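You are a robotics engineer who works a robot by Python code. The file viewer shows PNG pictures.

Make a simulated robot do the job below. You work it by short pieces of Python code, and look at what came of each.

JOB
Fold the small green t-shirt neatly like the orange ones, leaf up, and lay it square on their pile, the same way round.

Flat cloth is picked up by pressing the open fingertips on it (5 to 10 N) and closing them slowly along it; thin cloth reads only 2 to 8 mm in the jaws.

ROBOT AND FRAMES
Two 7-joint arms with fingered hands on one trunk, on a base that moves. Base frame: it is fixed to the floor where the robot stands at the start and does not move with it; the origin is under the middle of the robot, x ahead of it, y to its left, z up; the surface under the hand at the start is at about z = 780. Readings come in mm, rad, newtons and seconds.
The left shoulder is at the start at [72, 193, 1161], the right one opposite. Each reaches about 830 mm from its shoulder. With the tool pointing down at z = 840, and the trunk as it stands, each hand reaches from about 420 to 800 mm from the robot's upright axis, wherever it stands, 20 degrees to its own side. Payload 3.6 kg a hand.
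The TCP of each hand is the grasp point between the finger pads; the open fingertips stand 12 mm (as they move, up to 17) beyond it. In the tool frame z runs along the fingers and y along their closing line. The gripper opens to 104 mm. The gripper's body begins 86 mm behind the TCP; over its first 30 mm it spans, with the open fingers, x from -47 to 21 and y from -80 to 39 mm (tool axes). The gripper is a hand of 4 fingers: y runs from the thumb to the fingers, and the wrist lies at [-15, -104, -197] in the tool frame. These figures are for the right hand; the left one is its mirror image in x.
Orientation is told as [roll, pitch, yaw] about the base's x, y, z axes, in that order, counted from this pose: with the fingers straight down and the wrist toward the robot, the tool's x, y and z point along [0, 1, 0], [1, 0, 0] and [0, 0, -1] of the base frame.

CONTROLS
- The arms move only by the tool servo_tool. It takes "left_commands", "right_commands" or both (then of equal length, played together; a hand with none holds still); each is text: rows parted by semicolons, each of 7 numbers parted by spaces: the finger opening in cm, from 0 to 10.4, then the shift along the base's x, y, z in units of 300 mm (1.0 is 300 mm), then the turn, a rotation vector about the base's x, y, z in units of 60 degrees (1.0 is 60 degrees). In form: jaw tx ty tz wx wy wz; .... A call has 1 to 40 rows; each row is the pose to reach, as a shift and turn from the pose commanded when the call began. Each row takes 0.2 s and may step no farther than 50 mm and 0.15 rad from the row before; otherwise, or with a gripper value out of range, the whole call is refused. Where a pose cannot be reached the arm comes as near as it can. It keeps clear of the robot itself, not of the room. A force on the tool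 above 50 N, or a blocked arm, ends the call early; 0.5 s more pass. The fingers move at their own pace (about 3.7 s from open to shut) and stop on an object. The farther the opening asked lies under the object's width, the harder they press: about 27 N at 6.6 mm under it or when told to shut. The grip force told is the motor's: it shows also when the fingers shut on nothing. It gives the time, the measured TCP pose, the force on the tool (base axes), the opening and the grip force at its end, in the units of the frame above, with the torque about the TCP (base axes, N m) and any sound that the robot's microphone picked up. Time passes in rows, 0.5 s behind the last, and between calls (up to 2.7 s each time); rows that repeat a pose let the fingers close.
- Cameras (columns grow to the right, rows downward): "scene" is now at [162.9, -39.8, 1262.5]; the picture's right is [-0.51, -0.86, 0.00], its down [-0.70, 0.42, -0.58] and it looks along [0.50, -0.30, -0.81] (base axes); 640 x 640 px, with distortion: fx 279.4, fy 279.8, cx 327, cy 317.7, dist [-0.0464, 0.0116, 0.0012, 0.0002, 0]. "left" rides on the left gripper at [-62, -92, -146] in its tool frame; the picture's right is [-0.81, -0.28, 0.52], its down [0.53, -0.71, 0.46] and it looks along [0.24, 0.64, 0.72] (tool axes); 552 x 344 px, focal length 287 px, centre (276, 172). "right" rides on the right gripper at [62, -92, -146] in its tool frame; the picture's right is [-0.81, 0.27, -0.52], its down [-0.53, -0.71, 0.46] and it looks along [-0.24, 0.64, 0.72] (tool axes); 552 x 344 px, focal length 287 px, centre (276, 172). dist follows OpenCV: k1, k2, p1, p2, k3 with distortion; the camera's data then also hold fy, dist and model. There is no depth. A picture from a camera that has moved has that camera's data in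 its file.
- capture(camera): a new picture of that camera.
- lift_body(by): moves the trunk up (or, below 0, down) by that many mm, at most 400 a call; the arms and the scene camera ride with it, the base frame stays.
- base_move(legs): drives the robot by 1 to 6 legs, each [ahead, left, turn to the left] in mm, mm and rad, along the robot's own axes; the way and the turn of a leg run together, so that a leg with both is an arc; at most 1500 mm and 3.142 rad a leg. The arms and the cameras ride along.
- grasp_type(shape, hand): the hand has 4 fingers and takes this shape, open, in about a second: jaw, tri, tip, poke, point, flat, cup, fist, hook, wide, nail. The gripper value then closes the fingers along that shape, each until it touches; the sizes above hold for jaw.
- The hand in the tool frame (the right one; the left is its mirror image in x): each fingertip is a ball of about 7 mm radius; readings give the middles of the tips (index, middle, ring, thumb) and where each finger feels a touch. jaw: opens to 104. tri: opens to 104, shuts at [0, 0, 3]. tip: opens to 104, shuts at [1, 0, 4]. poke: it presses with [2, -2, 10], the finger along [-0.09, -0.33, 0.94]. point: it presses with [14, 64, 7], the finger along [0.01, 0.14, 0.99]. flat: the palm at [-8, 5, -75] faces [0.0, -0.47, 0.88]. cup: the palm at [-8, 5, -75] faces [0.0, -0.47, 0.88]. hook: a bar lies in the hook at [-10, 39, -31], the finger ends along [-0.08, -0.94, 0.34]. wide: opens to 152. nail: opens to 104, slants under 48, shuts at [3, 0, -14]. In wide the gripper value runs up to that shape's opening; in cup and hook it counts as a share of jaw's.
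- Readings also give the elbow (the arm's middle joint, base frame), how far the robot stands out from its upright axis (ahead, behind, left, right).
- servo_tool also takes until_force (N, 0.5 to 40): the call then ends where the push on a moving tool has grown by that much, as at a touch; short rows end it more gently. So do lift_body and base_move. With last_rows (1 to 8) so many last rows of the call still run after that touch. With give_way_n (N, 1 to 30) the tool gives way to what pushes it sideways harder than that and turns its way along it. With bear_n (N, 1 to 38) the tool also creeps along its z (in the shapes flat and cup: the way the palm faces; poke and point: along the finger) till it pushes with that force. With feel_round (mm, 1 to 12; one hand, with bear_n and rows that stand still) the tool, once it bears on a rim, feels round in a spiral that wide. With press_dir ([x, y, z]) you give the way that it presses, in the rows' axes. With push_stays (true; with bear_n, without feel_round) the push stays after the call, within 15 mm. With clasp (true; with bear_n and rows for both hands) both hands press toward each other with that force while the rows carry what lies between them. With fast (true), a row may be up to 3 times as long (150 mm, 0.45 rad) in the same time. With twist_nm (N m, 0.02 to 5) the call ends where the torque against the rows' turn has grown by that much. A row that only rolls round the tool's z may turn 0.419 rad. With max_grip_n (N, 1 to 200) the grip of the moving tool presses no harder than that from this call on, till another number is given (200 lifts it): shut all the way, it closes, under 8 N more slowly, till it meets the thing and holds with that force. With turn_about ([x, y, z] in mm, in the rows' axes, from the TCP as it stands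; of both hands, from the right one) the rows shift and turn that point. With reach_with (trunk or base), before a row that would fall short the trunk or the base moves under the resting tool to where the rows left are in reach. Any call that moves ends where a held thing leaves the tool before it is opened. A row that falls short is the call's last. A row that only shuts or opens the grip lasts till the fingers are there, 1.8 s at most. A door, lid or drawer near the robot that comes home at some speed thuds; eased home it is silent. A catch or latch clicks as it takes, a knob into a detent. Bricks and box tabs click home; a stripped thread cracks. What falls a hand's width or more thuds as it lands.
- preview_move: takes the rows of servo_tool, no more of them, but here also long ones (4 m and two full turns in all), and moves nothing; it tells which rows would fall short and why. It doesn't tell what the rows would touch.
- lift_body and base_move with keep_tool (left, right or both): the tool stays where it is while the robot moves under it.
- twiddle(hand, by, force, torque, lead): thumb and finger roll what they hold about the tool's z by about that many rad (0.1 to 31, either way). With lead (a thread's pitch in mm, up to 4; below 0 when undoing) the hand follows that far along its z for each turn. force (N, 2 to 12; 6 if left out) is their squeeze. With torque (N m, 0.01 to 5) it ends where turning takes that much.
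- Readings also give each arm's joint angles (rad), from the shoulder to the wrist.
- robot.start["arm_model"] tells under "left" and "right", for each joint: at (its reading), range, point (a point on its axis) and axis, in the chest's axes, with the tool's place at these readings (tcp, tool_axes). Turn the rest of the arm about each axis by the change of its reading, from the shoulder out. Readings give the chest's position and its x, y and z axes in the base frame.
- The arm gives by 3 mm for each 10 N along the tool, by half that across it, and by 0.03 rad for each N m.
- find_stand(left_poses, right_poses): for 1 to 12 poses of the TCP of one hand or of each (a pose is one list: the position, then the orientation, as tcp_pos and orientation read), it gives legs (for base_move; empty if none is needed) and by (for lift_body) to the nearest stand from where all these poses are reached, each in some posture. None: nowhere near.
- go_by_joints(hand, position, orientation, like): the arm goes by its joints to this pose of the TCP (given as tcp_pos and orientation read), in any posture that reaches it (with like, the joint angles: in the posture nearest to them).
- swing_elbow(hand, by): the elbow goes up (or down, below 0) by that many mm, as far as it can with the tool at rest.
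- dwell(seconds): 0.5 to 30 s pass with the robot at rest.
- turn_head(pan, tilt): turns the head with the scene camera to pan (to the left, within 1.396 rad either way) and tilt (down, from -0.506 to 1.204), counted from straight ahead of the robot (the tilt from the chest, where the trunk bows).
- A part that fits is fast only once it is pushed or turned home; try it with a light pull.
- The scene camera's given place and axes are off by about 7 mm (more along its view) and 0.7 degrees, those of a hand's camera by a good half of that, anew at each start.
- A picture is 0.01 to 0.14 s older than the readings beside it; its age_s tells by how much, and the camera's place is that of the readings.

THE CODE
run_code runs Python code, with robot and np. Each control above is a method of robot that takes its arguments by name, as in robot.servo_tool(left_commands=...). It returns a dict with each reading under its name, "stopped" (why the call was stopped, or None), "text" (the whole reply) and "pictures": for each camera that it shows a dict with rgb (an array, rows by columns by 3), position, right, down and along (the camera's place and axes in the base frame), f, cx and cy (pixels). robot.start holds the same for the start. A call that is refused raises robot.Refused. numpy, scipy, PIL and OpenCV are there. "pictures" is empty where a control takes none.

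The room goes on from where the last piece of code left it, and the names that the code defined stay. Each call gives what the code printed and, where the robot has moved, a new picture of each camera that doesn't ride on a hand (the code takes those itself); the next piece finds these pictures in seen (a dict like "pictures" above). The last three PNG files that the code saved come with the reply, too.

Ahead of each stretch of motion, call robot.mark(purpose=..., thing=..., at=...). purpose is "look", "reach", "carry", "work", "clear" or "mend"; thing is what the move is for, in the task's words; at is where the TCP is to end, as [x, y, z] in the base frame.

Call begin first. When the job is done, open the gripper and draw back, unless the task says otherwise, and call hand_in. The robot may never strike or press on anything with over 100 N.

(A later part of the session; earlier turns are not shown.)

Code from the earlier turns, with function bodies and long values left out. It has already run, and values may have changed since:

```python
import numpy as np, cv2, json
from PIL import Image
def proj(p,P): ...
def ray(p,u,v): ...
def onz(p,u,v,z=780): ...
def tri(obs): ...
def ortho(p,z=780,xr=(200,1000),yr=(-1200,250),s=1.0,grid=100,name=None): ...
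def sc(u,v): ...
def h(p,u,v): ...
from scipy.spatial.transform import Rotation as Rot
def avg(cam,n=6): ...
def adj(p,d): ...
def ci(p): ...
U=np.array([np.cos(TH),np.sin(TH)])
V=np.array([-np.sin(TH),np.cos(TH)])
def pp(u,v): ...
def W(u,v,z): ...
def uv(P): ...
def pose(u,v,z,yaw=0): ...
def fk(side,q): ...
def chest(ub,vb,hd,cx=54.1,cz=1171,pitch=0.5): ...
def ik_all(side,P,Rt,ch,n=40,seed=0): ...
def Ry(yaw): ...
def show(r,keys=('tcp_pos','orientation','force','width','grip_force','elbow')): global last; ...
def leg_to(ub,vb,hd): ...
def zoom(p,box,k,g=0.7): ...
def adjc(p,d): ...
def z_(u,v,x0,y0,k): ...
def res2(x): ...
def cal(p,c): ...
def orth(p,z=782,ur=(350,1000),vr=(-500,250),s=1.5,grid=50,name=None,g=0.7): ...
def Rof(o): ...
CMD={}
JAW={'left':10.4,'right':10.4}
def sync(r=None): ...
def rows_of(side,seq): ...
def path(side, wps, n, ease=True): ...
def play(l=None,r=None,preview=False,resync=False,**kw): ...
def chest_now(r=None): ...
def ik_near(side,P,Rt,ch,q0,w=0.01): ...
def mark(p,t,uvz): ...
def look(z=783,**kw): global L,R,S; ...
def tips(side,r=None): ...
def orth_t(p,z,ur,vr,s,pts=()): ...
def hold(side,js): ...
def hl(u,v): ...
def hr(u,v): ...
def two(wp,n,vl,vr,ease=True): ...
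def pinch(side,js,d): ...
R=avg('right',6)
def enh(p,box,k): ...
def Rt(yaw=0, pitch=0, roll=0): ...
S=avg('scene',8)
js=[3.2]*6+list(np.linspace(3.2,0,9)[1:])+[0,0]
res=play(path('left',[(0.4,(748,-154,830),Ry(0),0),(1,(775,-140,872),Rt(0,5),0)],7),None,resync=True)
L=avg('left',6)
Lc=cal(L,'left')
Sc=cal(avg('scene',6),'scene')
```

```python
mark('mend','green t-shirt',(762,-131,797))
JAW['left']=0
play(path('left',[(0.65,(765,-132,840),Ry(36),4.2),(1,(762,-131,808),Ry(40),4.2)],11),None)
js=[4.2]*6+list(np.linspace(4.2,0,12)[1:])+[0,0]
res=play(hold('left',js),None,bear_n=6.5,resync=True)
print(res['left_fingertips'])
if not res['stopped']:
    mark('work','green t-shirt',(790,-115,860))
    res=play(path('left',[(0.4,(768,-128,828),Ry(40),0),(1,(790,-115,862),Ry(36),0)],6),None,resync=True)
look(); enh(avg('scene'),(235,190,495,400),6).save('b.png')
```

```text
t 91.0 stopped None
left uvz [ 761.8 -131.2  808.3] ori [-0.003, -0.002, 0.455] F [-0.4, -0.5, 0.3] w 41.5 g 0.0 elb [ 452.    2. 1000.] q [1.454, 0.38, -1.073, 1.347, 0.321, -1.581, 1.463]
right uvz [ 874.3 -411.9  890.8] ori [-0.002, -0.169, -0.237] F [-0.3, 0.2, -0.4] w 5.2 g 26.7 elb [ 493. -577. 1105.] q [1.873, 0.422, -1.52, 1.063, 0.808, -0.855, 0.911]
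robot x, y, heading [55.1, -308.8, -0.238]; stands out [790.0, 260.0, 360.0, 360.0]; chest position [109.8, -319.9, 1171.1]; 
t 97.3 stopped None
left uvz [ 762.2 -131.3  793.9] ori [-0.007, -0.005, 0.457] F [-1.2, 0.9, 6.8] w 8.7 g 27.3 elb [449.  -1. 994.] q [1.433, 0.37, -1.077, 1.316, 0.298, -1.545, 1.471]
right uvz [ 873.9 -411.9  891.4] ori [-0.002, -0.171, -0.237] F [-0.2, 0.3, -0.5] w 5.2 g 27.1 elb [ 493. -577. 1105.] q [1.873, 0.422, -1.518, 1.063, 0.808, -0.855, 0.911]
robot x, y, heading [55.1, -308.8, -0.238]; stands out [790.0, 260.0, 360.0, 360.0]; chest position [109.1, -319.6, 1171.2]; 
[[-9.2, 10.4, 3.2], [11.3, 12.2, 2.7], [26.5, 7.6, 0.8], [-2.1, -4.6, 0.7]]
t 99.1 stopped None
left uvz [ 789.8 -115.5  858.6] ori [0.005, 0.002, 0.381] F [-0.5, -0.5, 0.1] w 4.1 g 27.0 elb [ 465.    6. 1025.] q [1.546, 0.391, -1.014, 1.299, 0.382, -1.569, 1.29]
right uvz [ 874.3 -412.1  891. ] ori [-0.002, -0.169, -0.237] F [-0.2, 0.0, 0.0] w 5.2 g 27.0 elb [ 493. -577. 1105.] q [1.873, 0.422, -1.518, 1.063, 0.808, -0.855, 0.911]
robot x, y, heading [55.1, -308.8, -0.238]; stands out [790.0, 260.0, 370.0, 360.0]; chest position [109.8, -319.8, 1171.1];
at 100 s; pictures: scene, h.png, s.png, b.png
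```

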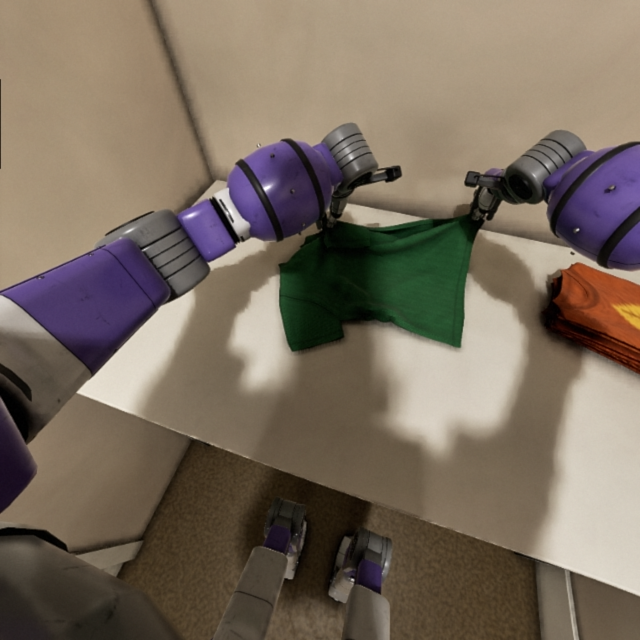

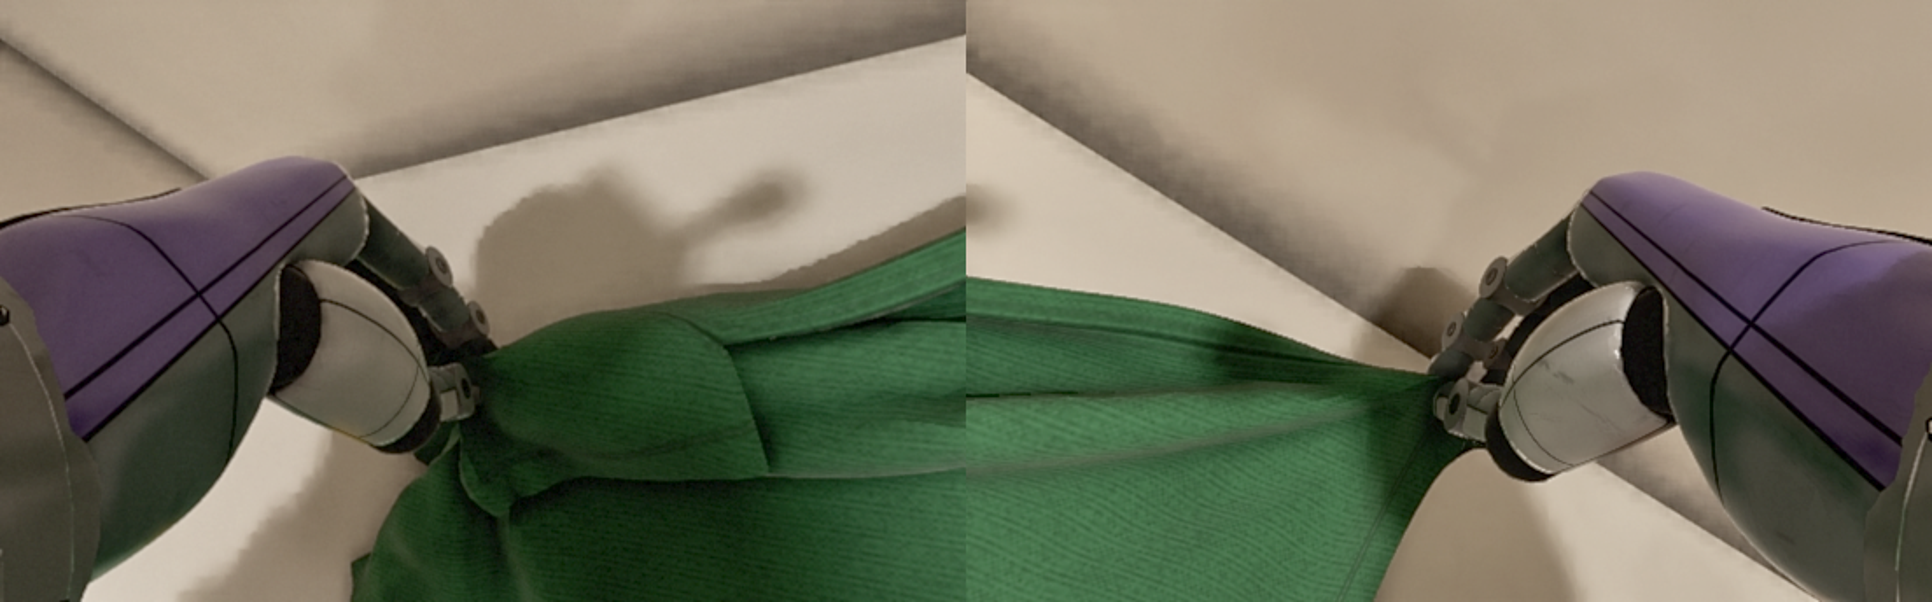

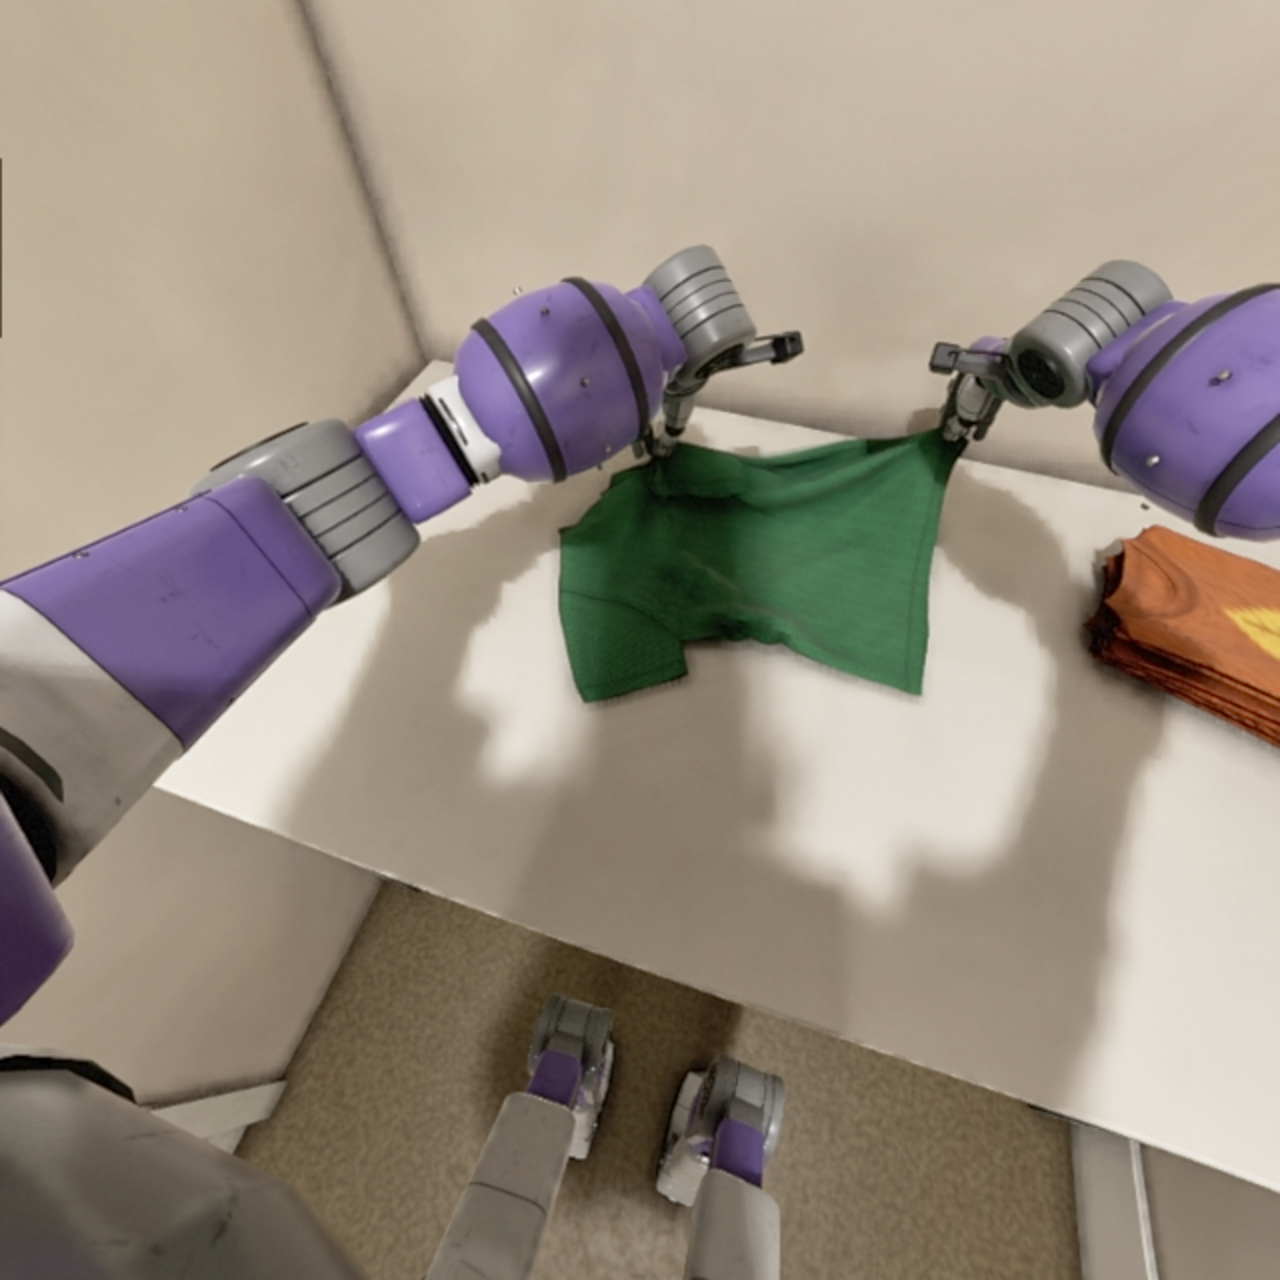

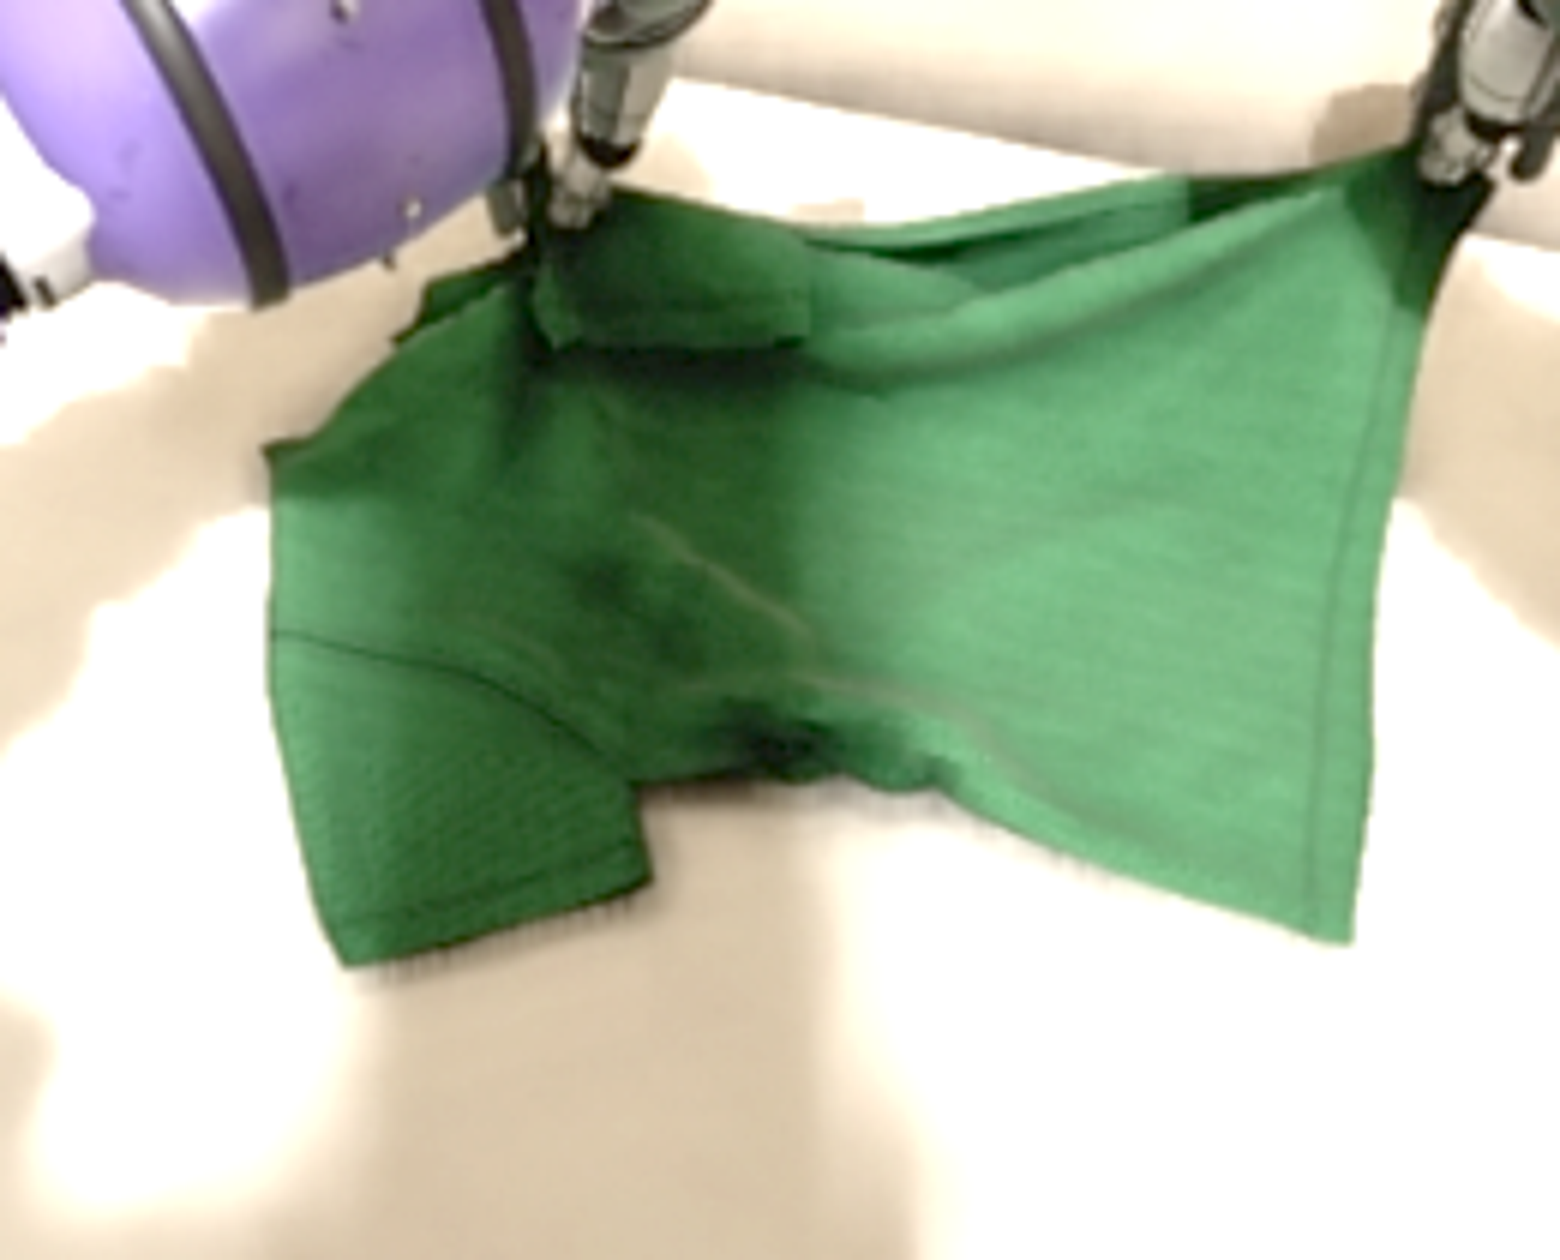

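```python
mark('mend','green t-shirt',(790,-125,860))
l=path('left',[(0.35,(802,-108,806),Ry(40),0),(0.68,(808,-103,806),Ry(40),2.8),(0.82,(806,-106,835),Ry(30),3.6),(1,(775,-125,870),Ry(0),3.6)],16,ease=False)
res=play(l,None,resync=True)
look(); L=avg('left',6); Lc=cal(L,'left'); Sc=cal(avg('scene',6),'scene')
Image.fromarray(np.hstack([orth(p,799,ur=(660,900),vr=(-270,-20),s=3.6,g=0.45) for p in (Lc,Sc)])).save('a.png')
```

```text
Traceback (most recent call last):
  File "code34", line 4, in <module>
    res=play(l,None,resync=True)
  File "code8", line 26, in play
    res=robot.servo_tool(**a,**kw); show(res)
Refused: row 15 steps farther than a row can; nothing moved
at 100 s; pictures: scene
```

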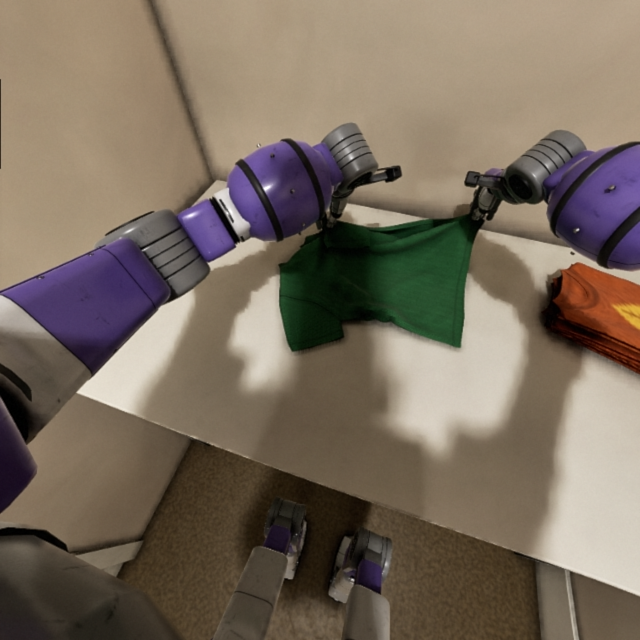

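```python
l=path('left',[(0.3,(802,-108,806),Ry(40),0),(0.58,(808,-103,806),Ry(40),2.8),(0.72,(806,-106,835),Ry(32),3.6),(1,(775,-120,868),Ry(5),3.6)],19,ease=False)
res=play(l,None,resync=True)
look(); L=avg('left',6); Lc=cal(L,'left'); Sc=cal(avg('scene',6),'scene')
Image.fromarray(np.hstack([orth(p,799,ur=(660,900),vr=(-270,-20),s=3.6,g=0.45) for p in (Lc,Sc)])).save('a.png')
```

```text
t 105.1 stopped None
left uvz [ 774.1 -119.5  867.6] ori [0.0, 0.004, -0.157] F [-0.4, -0.2, 0.3] w 34.2 g 0.1 elb [ 441.   61. 1031.] q [1.52, 0.585, -1.025, 1.496, 0.62, -1.299, 0.855]
right uvz [ 874.2 -412.1  891.1] ori [-0.002, -0.169, -0.237] F [-0.3, 0.1, 0.0] w 5.2 g 27.3 elb [ 493. -577. 1105.] q [1.873, 0.422, -1.518, 1.063, 0.808, -0.855, 0.911]
robot x, y, heading [55.1, -308.8, -0.238]; stands out [790.0, 260.0, 420.0, 360.0]; chest position [109.7, -319.8, 1171.2];
at 105 s; pictures: scene, h.png, s.png, a.png
```

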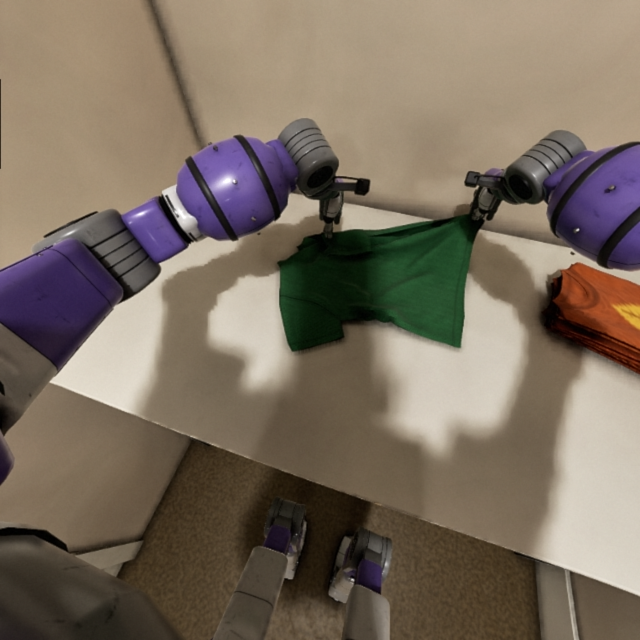

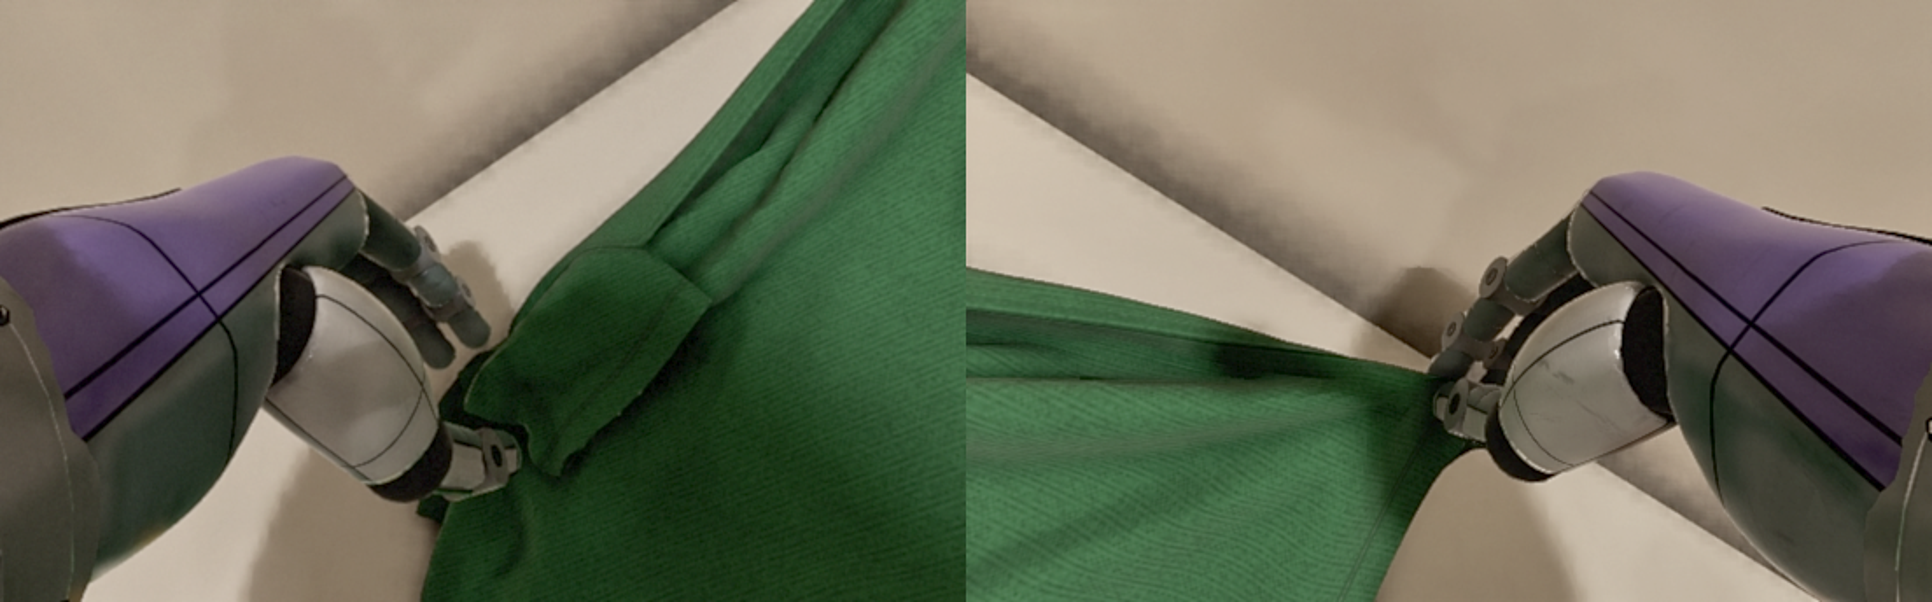

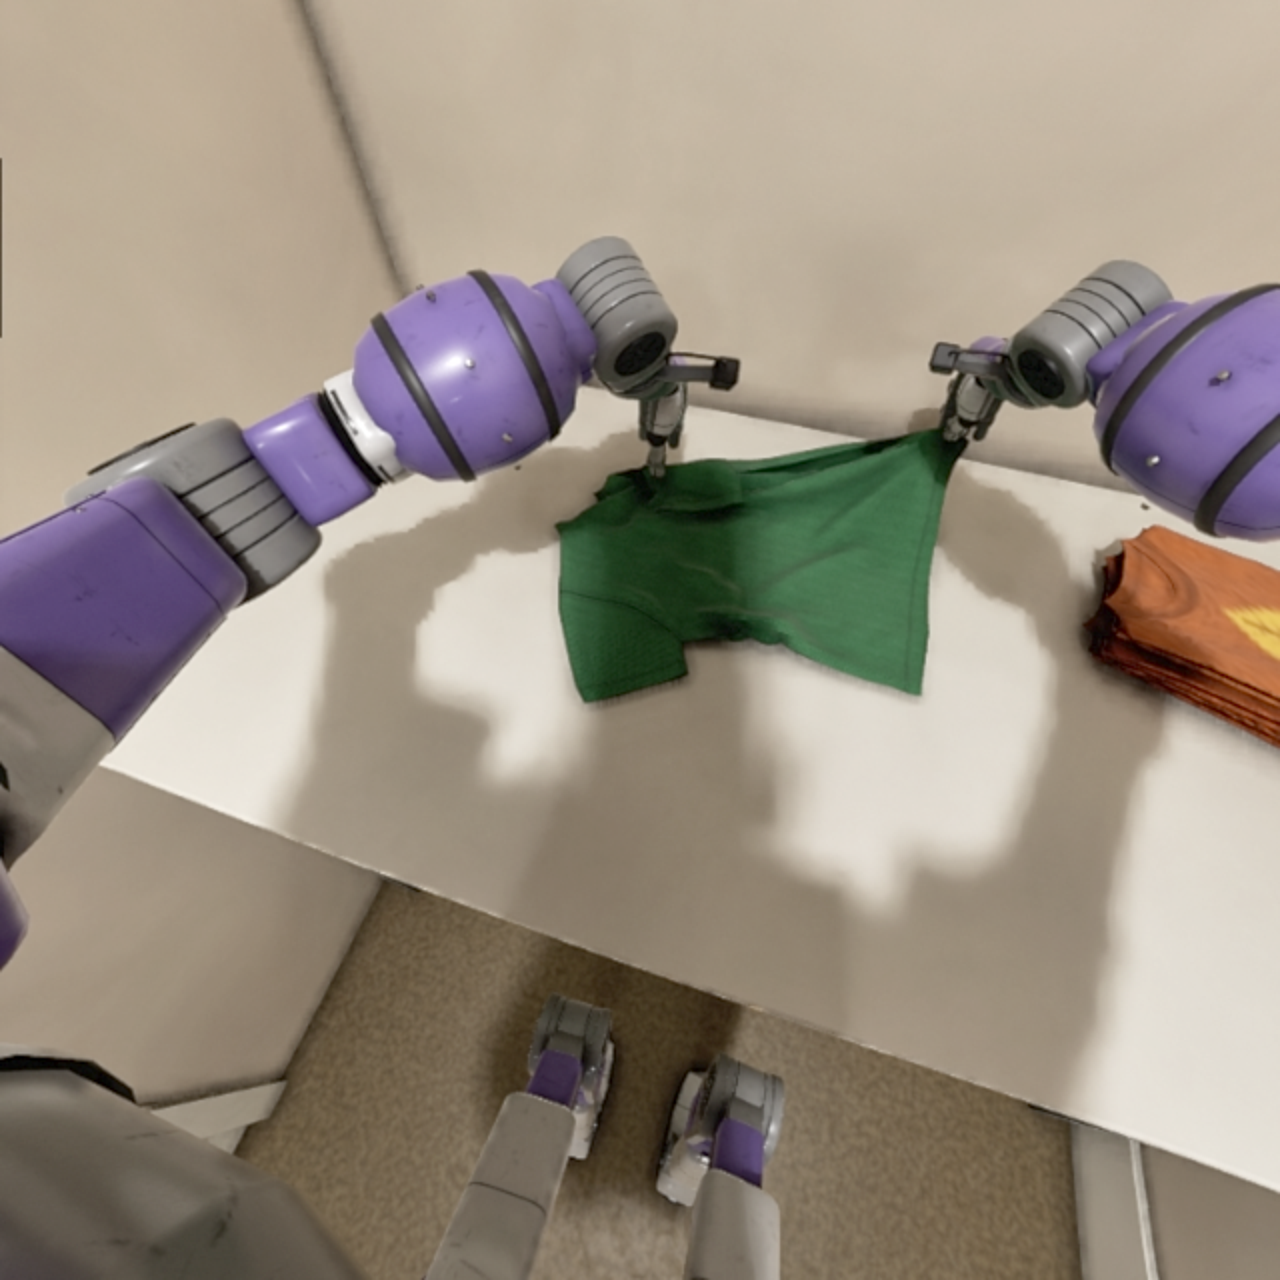

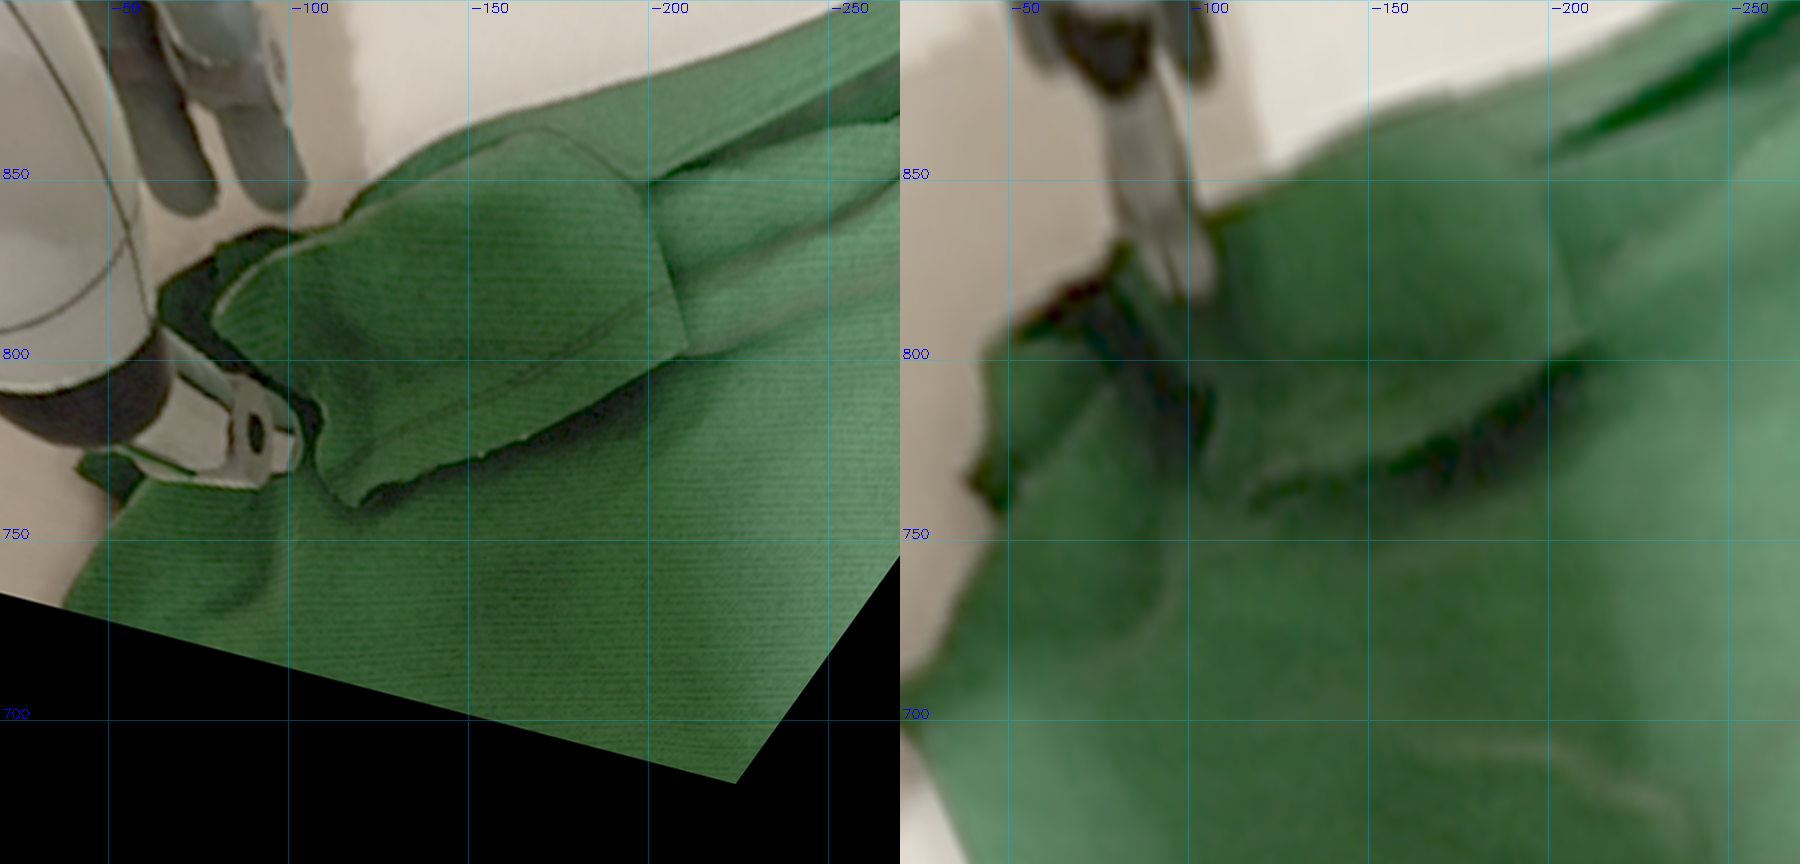

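```python
def Rw(yaw,tilt=0,side=0):
    # tilt>0: fingers lean away from the robot (+u); side>0: fingers lean to the left (+v)
    return Rot.from_rotvec(-np.radians(tilt)*np.r_[V,0]).as_matrix()@Rot.from_rotvec(np.radians(side)*np.r_[U,0]).as_matrix()@Ry(yaw)
def steps(side,seq):
    P=[CMD[side][0]]+[q[0] for q in seq]; Q=[CMD[side][1]]+[q[1] for q in seq]
    return max(np.linalg.norm(np.diff(P,axis=0),axis=1)),max(Rot.from_matrix(b@a.T).magnitude() for a,b in zip(Q,Q[1:]))
mark('mend','green t-shirt',(788,-148,797))
l=path('left',[(0.75,(787,-146,838),Ry(-58),3.8),(1,(788,-148,808),Ry(-64),3.8)],12); print(steps('left',l))
play(l,None,preview=True)
play(l,None)
js=[3.8]*6+list(np.linspace(3.8,0,11)[1:])+[0,0]
res=play(hold('left',js),None,bear_n=5.5,resync=True)
print(res['left_fingertips'])
if not res['stopped']:
    mark('work','green t-shirt',(805,-146,865))
    res=play(path('left',[(0.4,(790,-148,828),Rw(-64,2),0),(1,(805,-146,868),Rw(-58,12),0)],6),None,resync=True)
look(); enh(avg('scene'),(235,190,495,400),6).save('b.png')
```

```text
(np.float64(9.95459979343221), 0.17104116441836756)
every row is in reach
left fingertips at the last pose, as now bent (base frame): [[730.0, -359.0, 804.0], [746.0, -355.0, 804.0], [762.0, -352.0, 807.0], [725.0, -308.0, 805.0]]
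Traceback (most recent call last):
  File "code36", line 11, in <module>
    play(l,None)
    ~~~~^^^^^^^^
  File "code8", line 26, in play
    res=robot.servo_tool(**a,**kw); show(res)
Refused: row 3 steps farther than a row can; nothing moved
at 105 s; pictures: scene
```

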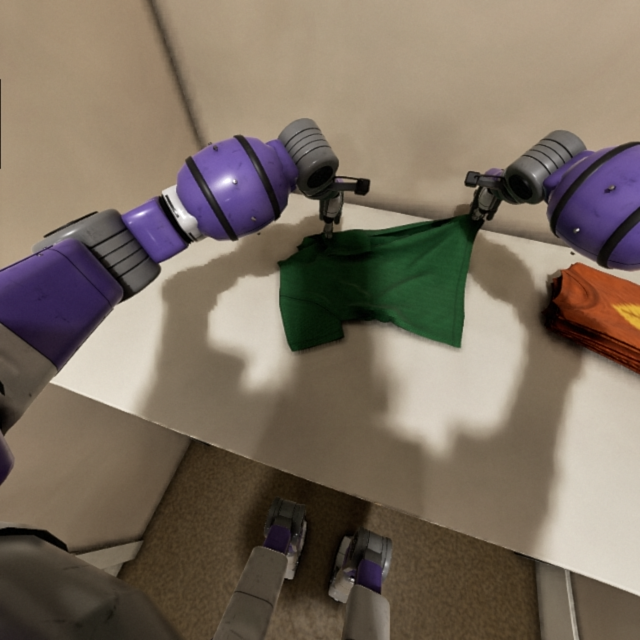

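```python
l=path('left',[(0.75,(787,-146,838),Ry(-58),3.8),(1,(788,-148,808),Ry(-64),3.8)],15); print(steps('left',l))
play(l,None)
js=[3.8]*6+list(np.linspace(3.8,0,11)[1:])+[0,0]
res=play(hold('left',js),None,bear_n=5.5,resync=True)
print(res['left_fingertips'])
if not res['stopped']:
    mark('work','green t-shirt',(805,-146,865))
    res=play(path('left',[(0.4,(790,-148,828),Rw(-64,2),0),(1,(805,-146,868),Rw(-58,12),0)],6),None,resync=True)
look(); enh(avg('scene'),(235,190,495,400),6).save('b.png')
```

```text
(np.float64(7.90556119240952), 0.13703096022777503)
t 108.4 stopped None
left uvz [ 788.3 -147.9  808. ] ori [-0.004, -0.007, -1.356] F [-0.3, -0.5, -0.1] w 36.5 g 0.0 elb [ 472.    2. 1038.] q [1.59, 0.379, -0.962, 0.759, 1.511, -1.114, -1.0]
right uvz [ 874.3 -412.   891. ] ori [-0.002, -0.169, -0.237] F [-0.2, 0.1, 0.0] w 5.2 g 27.0 elb [ 493. -577. 1105.] q [1.873, 0.422, -1.518, 1.065, 0.808, -0.857, 0.911]
robot x, y, heading [55.1, -308.8, -0.238]; stands out [790.0, 260.0, 360.0, 360.0]; chest position [109.8, -319.9, 1171.0]; 
t 114.0 stopped None
left uvz [ 789.2 -149.2  794.7] ori [0.002, -0.007, -1.358] F [-1.9, -1.9, 6.5] w 6.7 g 27.0 elb [ 473.   -6. 1034.] q [1.581, 0.351, -0.951, 0.702, 1.51, -1.096, -1.049]
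right uvz [ 873.9 -412.   891.2] ori [-0.002, -0.171, -0.237] F [-0.2, 0.8, -0.4] w 5.2 g 26.7 elb [ 493. -577. 1104.] q [1.873, 0.422, -1.518, 1.065, 0.808, -0.855, 0.911]
robot x, y, heading [55.1, -308.8, -0.238]; stands out [790.0, 260.0, 360.0, 360.0]; chest position [109.2, -319.8, 1171.0]; 
[[-3.2, 11.0, 3.7], [11.4, 11.4, 2.4], [28.3, 8.3, 1.3], [1.3, -3.9, 1.3]]
t 115.8 stopped None
left uvz [ 804.4 -144.2  865.1] ori [0.176, -0.108, -1.262] F [-1.0, -0.7, -0.1] w 5.5 g 27.0 elb [ 450.   50. 1035.] q [1.543, 0.539, -0.932, 1.148, 1.347, -0.967, -0.728]
right uvz [ 874.2 -411.9  891.2] ori [-0.002, -0.169, -0.237] F [-0.2, 0.0, 0.0] w 4.9 g 27.2 elb [ 493. -577. 1105.] q [1.873, 0.422, -1.518, 1.065, 0.808, -0.855, 0.911]
robot x, y, heading [55.1, -308.8, -0.238]; stands out [790.0, 260.0, 410.0, 360.0]; chest position [109.7, -319.6, 1171.0];
at 118 s; pictures: scene, h.png, s.png, b.png
```

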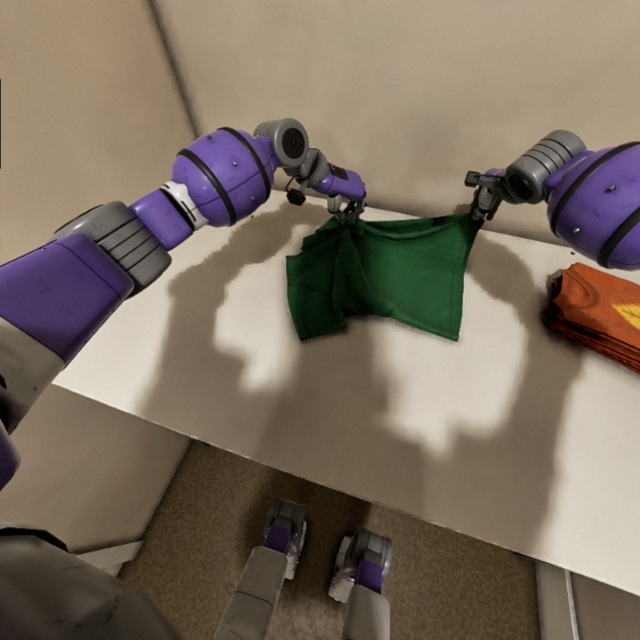

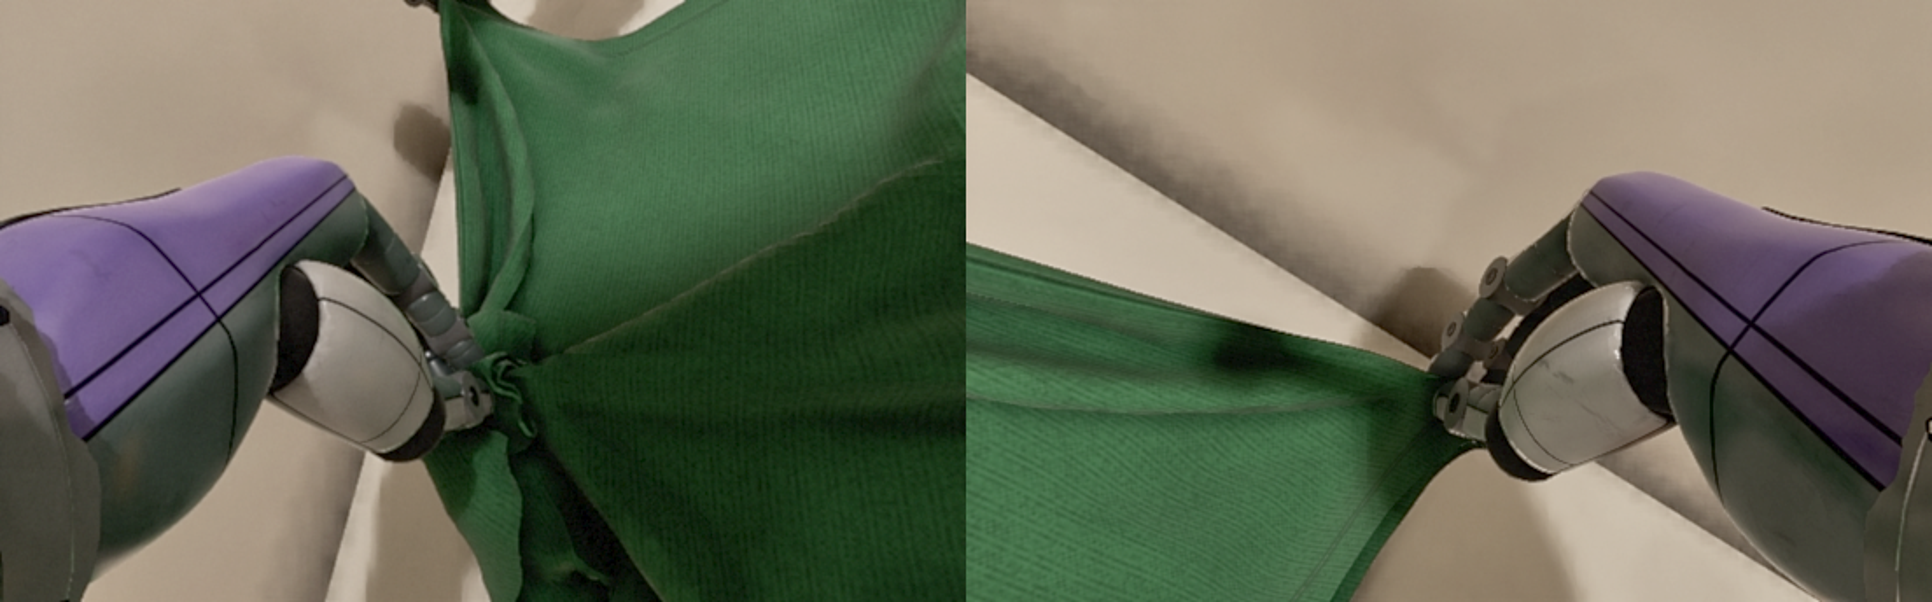

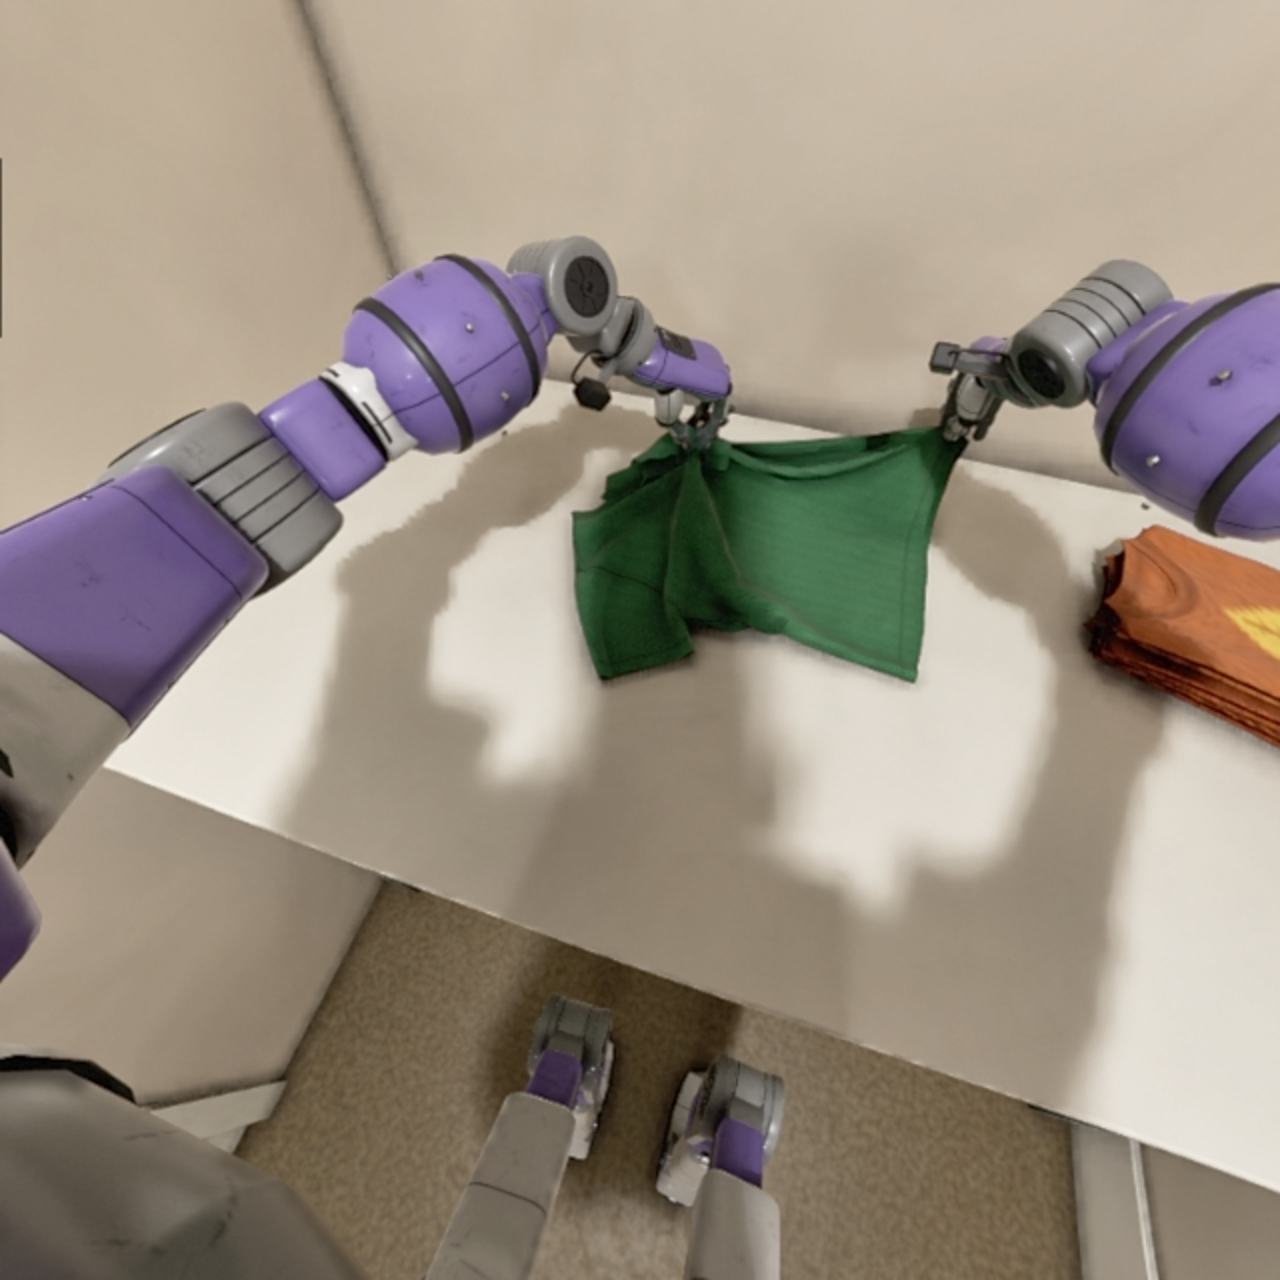

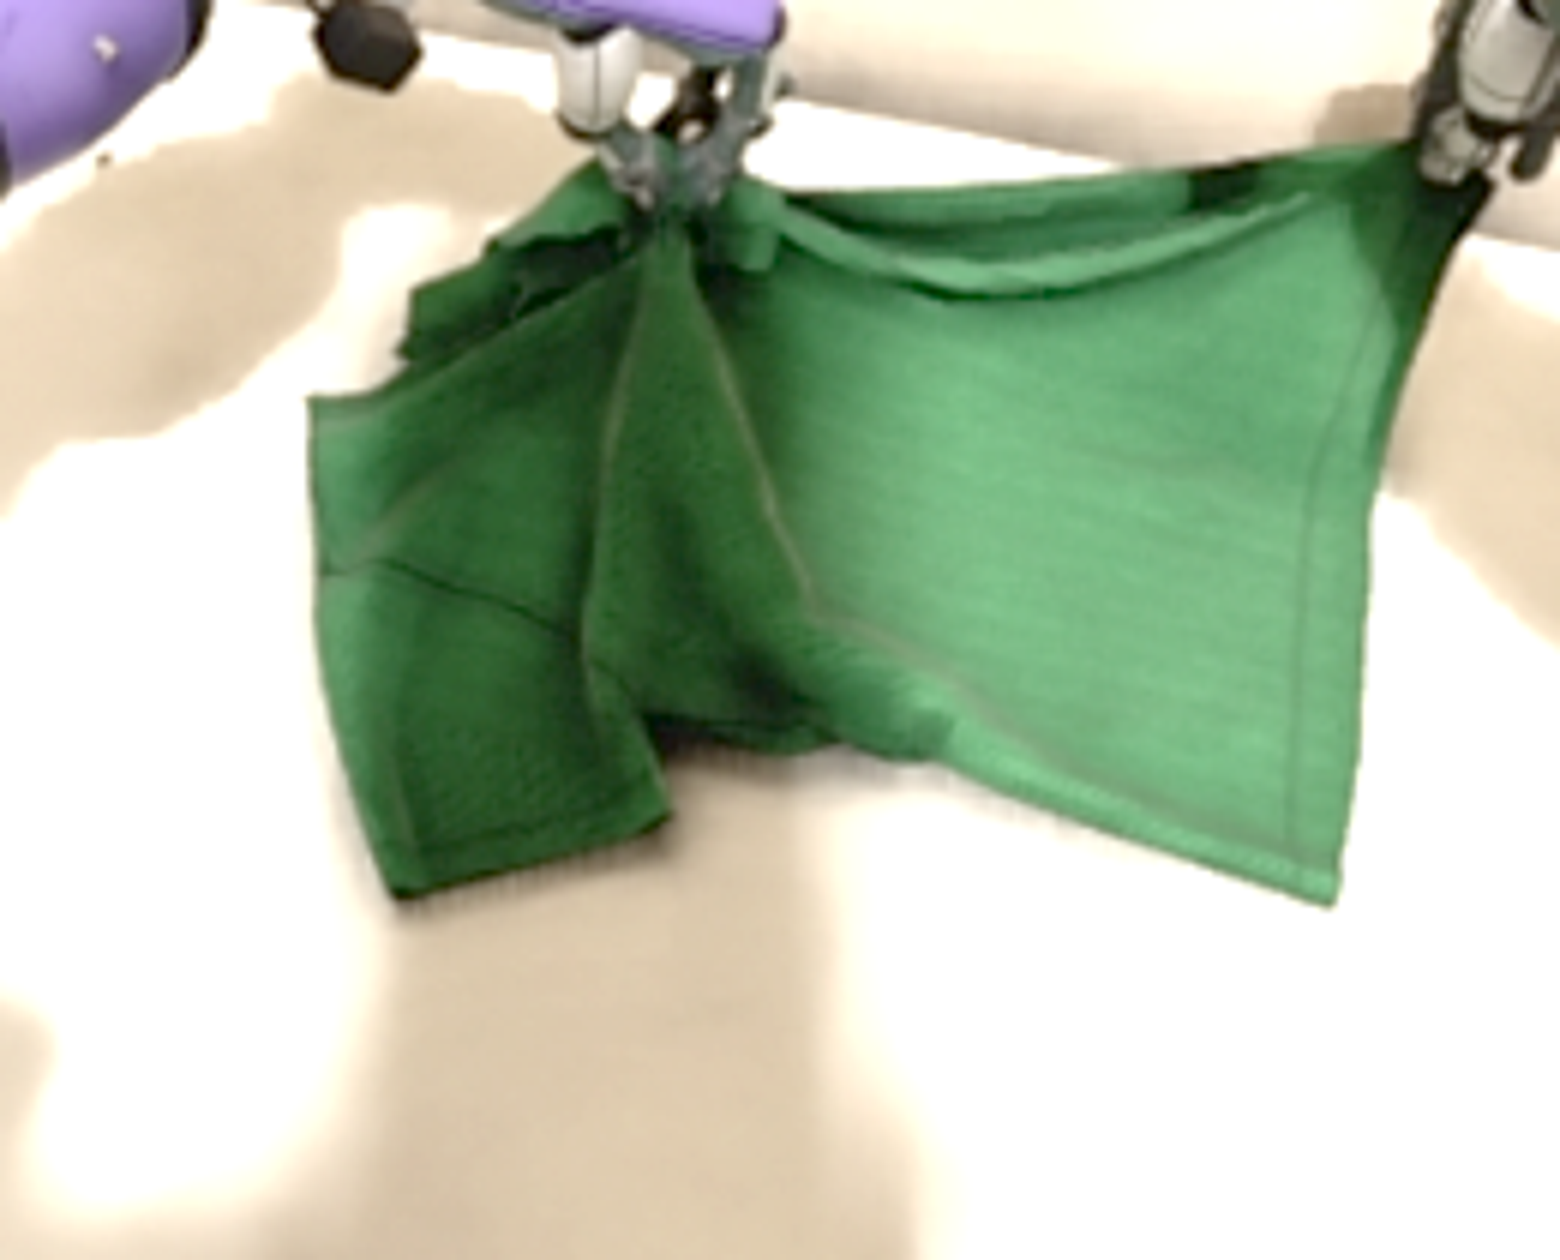

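```python
mark('mend','green t-shirt',(795,-70,870))
l=path('left',[(0.24,(762,-172,808),Ry(-62),0),(0.48,(760,-174,808),Ry(-62),2.8),(0.6,(762,-168,842),Ry(-54),3.6),(1,(790,-85,875),Ry(0),4.0)],24,ease=False); print(steps('left',l))
res=play(l,None,resync=True)
look(); L=avg('left',6); Lc=cal(L,'left'); Sc=cal(avg('scene',6),'scene')
Image.fromarray(np.hstack([orth(p,792,ur=(660,900),vr=(-230,20),s=3.6,g=0.45) for p in (Lc,Sc)])).save('a.png')
```

```text
(np.float64(19.48853718661182), 0.13231168170139684)
t 124.0 stopped None
left uvz [790.1 -85.8 874.8] ori [-0.005, 0.003, -0.246] F [-0.7, -0.5, -0.1] w 39.7 g 0.0 elb [ 436.   73. 1039.] q [1.531, 0.628, -0.979, 1.41, 0.731, -1.201, 0.648]
right uvz [ 874.3 -412.   890.9] ori [-0.002, -0.169, -0.237] F [0.0, 0.0, -0.4] w 4.9 g 27.1 elb [ 493. -577. 1105.] q [1.871, 0.422, -1.52, 1.061, 0.808, -0.853, 0.911]
robot x, y, heading [55.1, -308.9, -0.238]; stands out [790.0, 260.0, 440.0, 360.0]; chest position [109.6, -319.8, 1171.8];
at 124 s; pictures: scene, h.png, s.png, a.png
```

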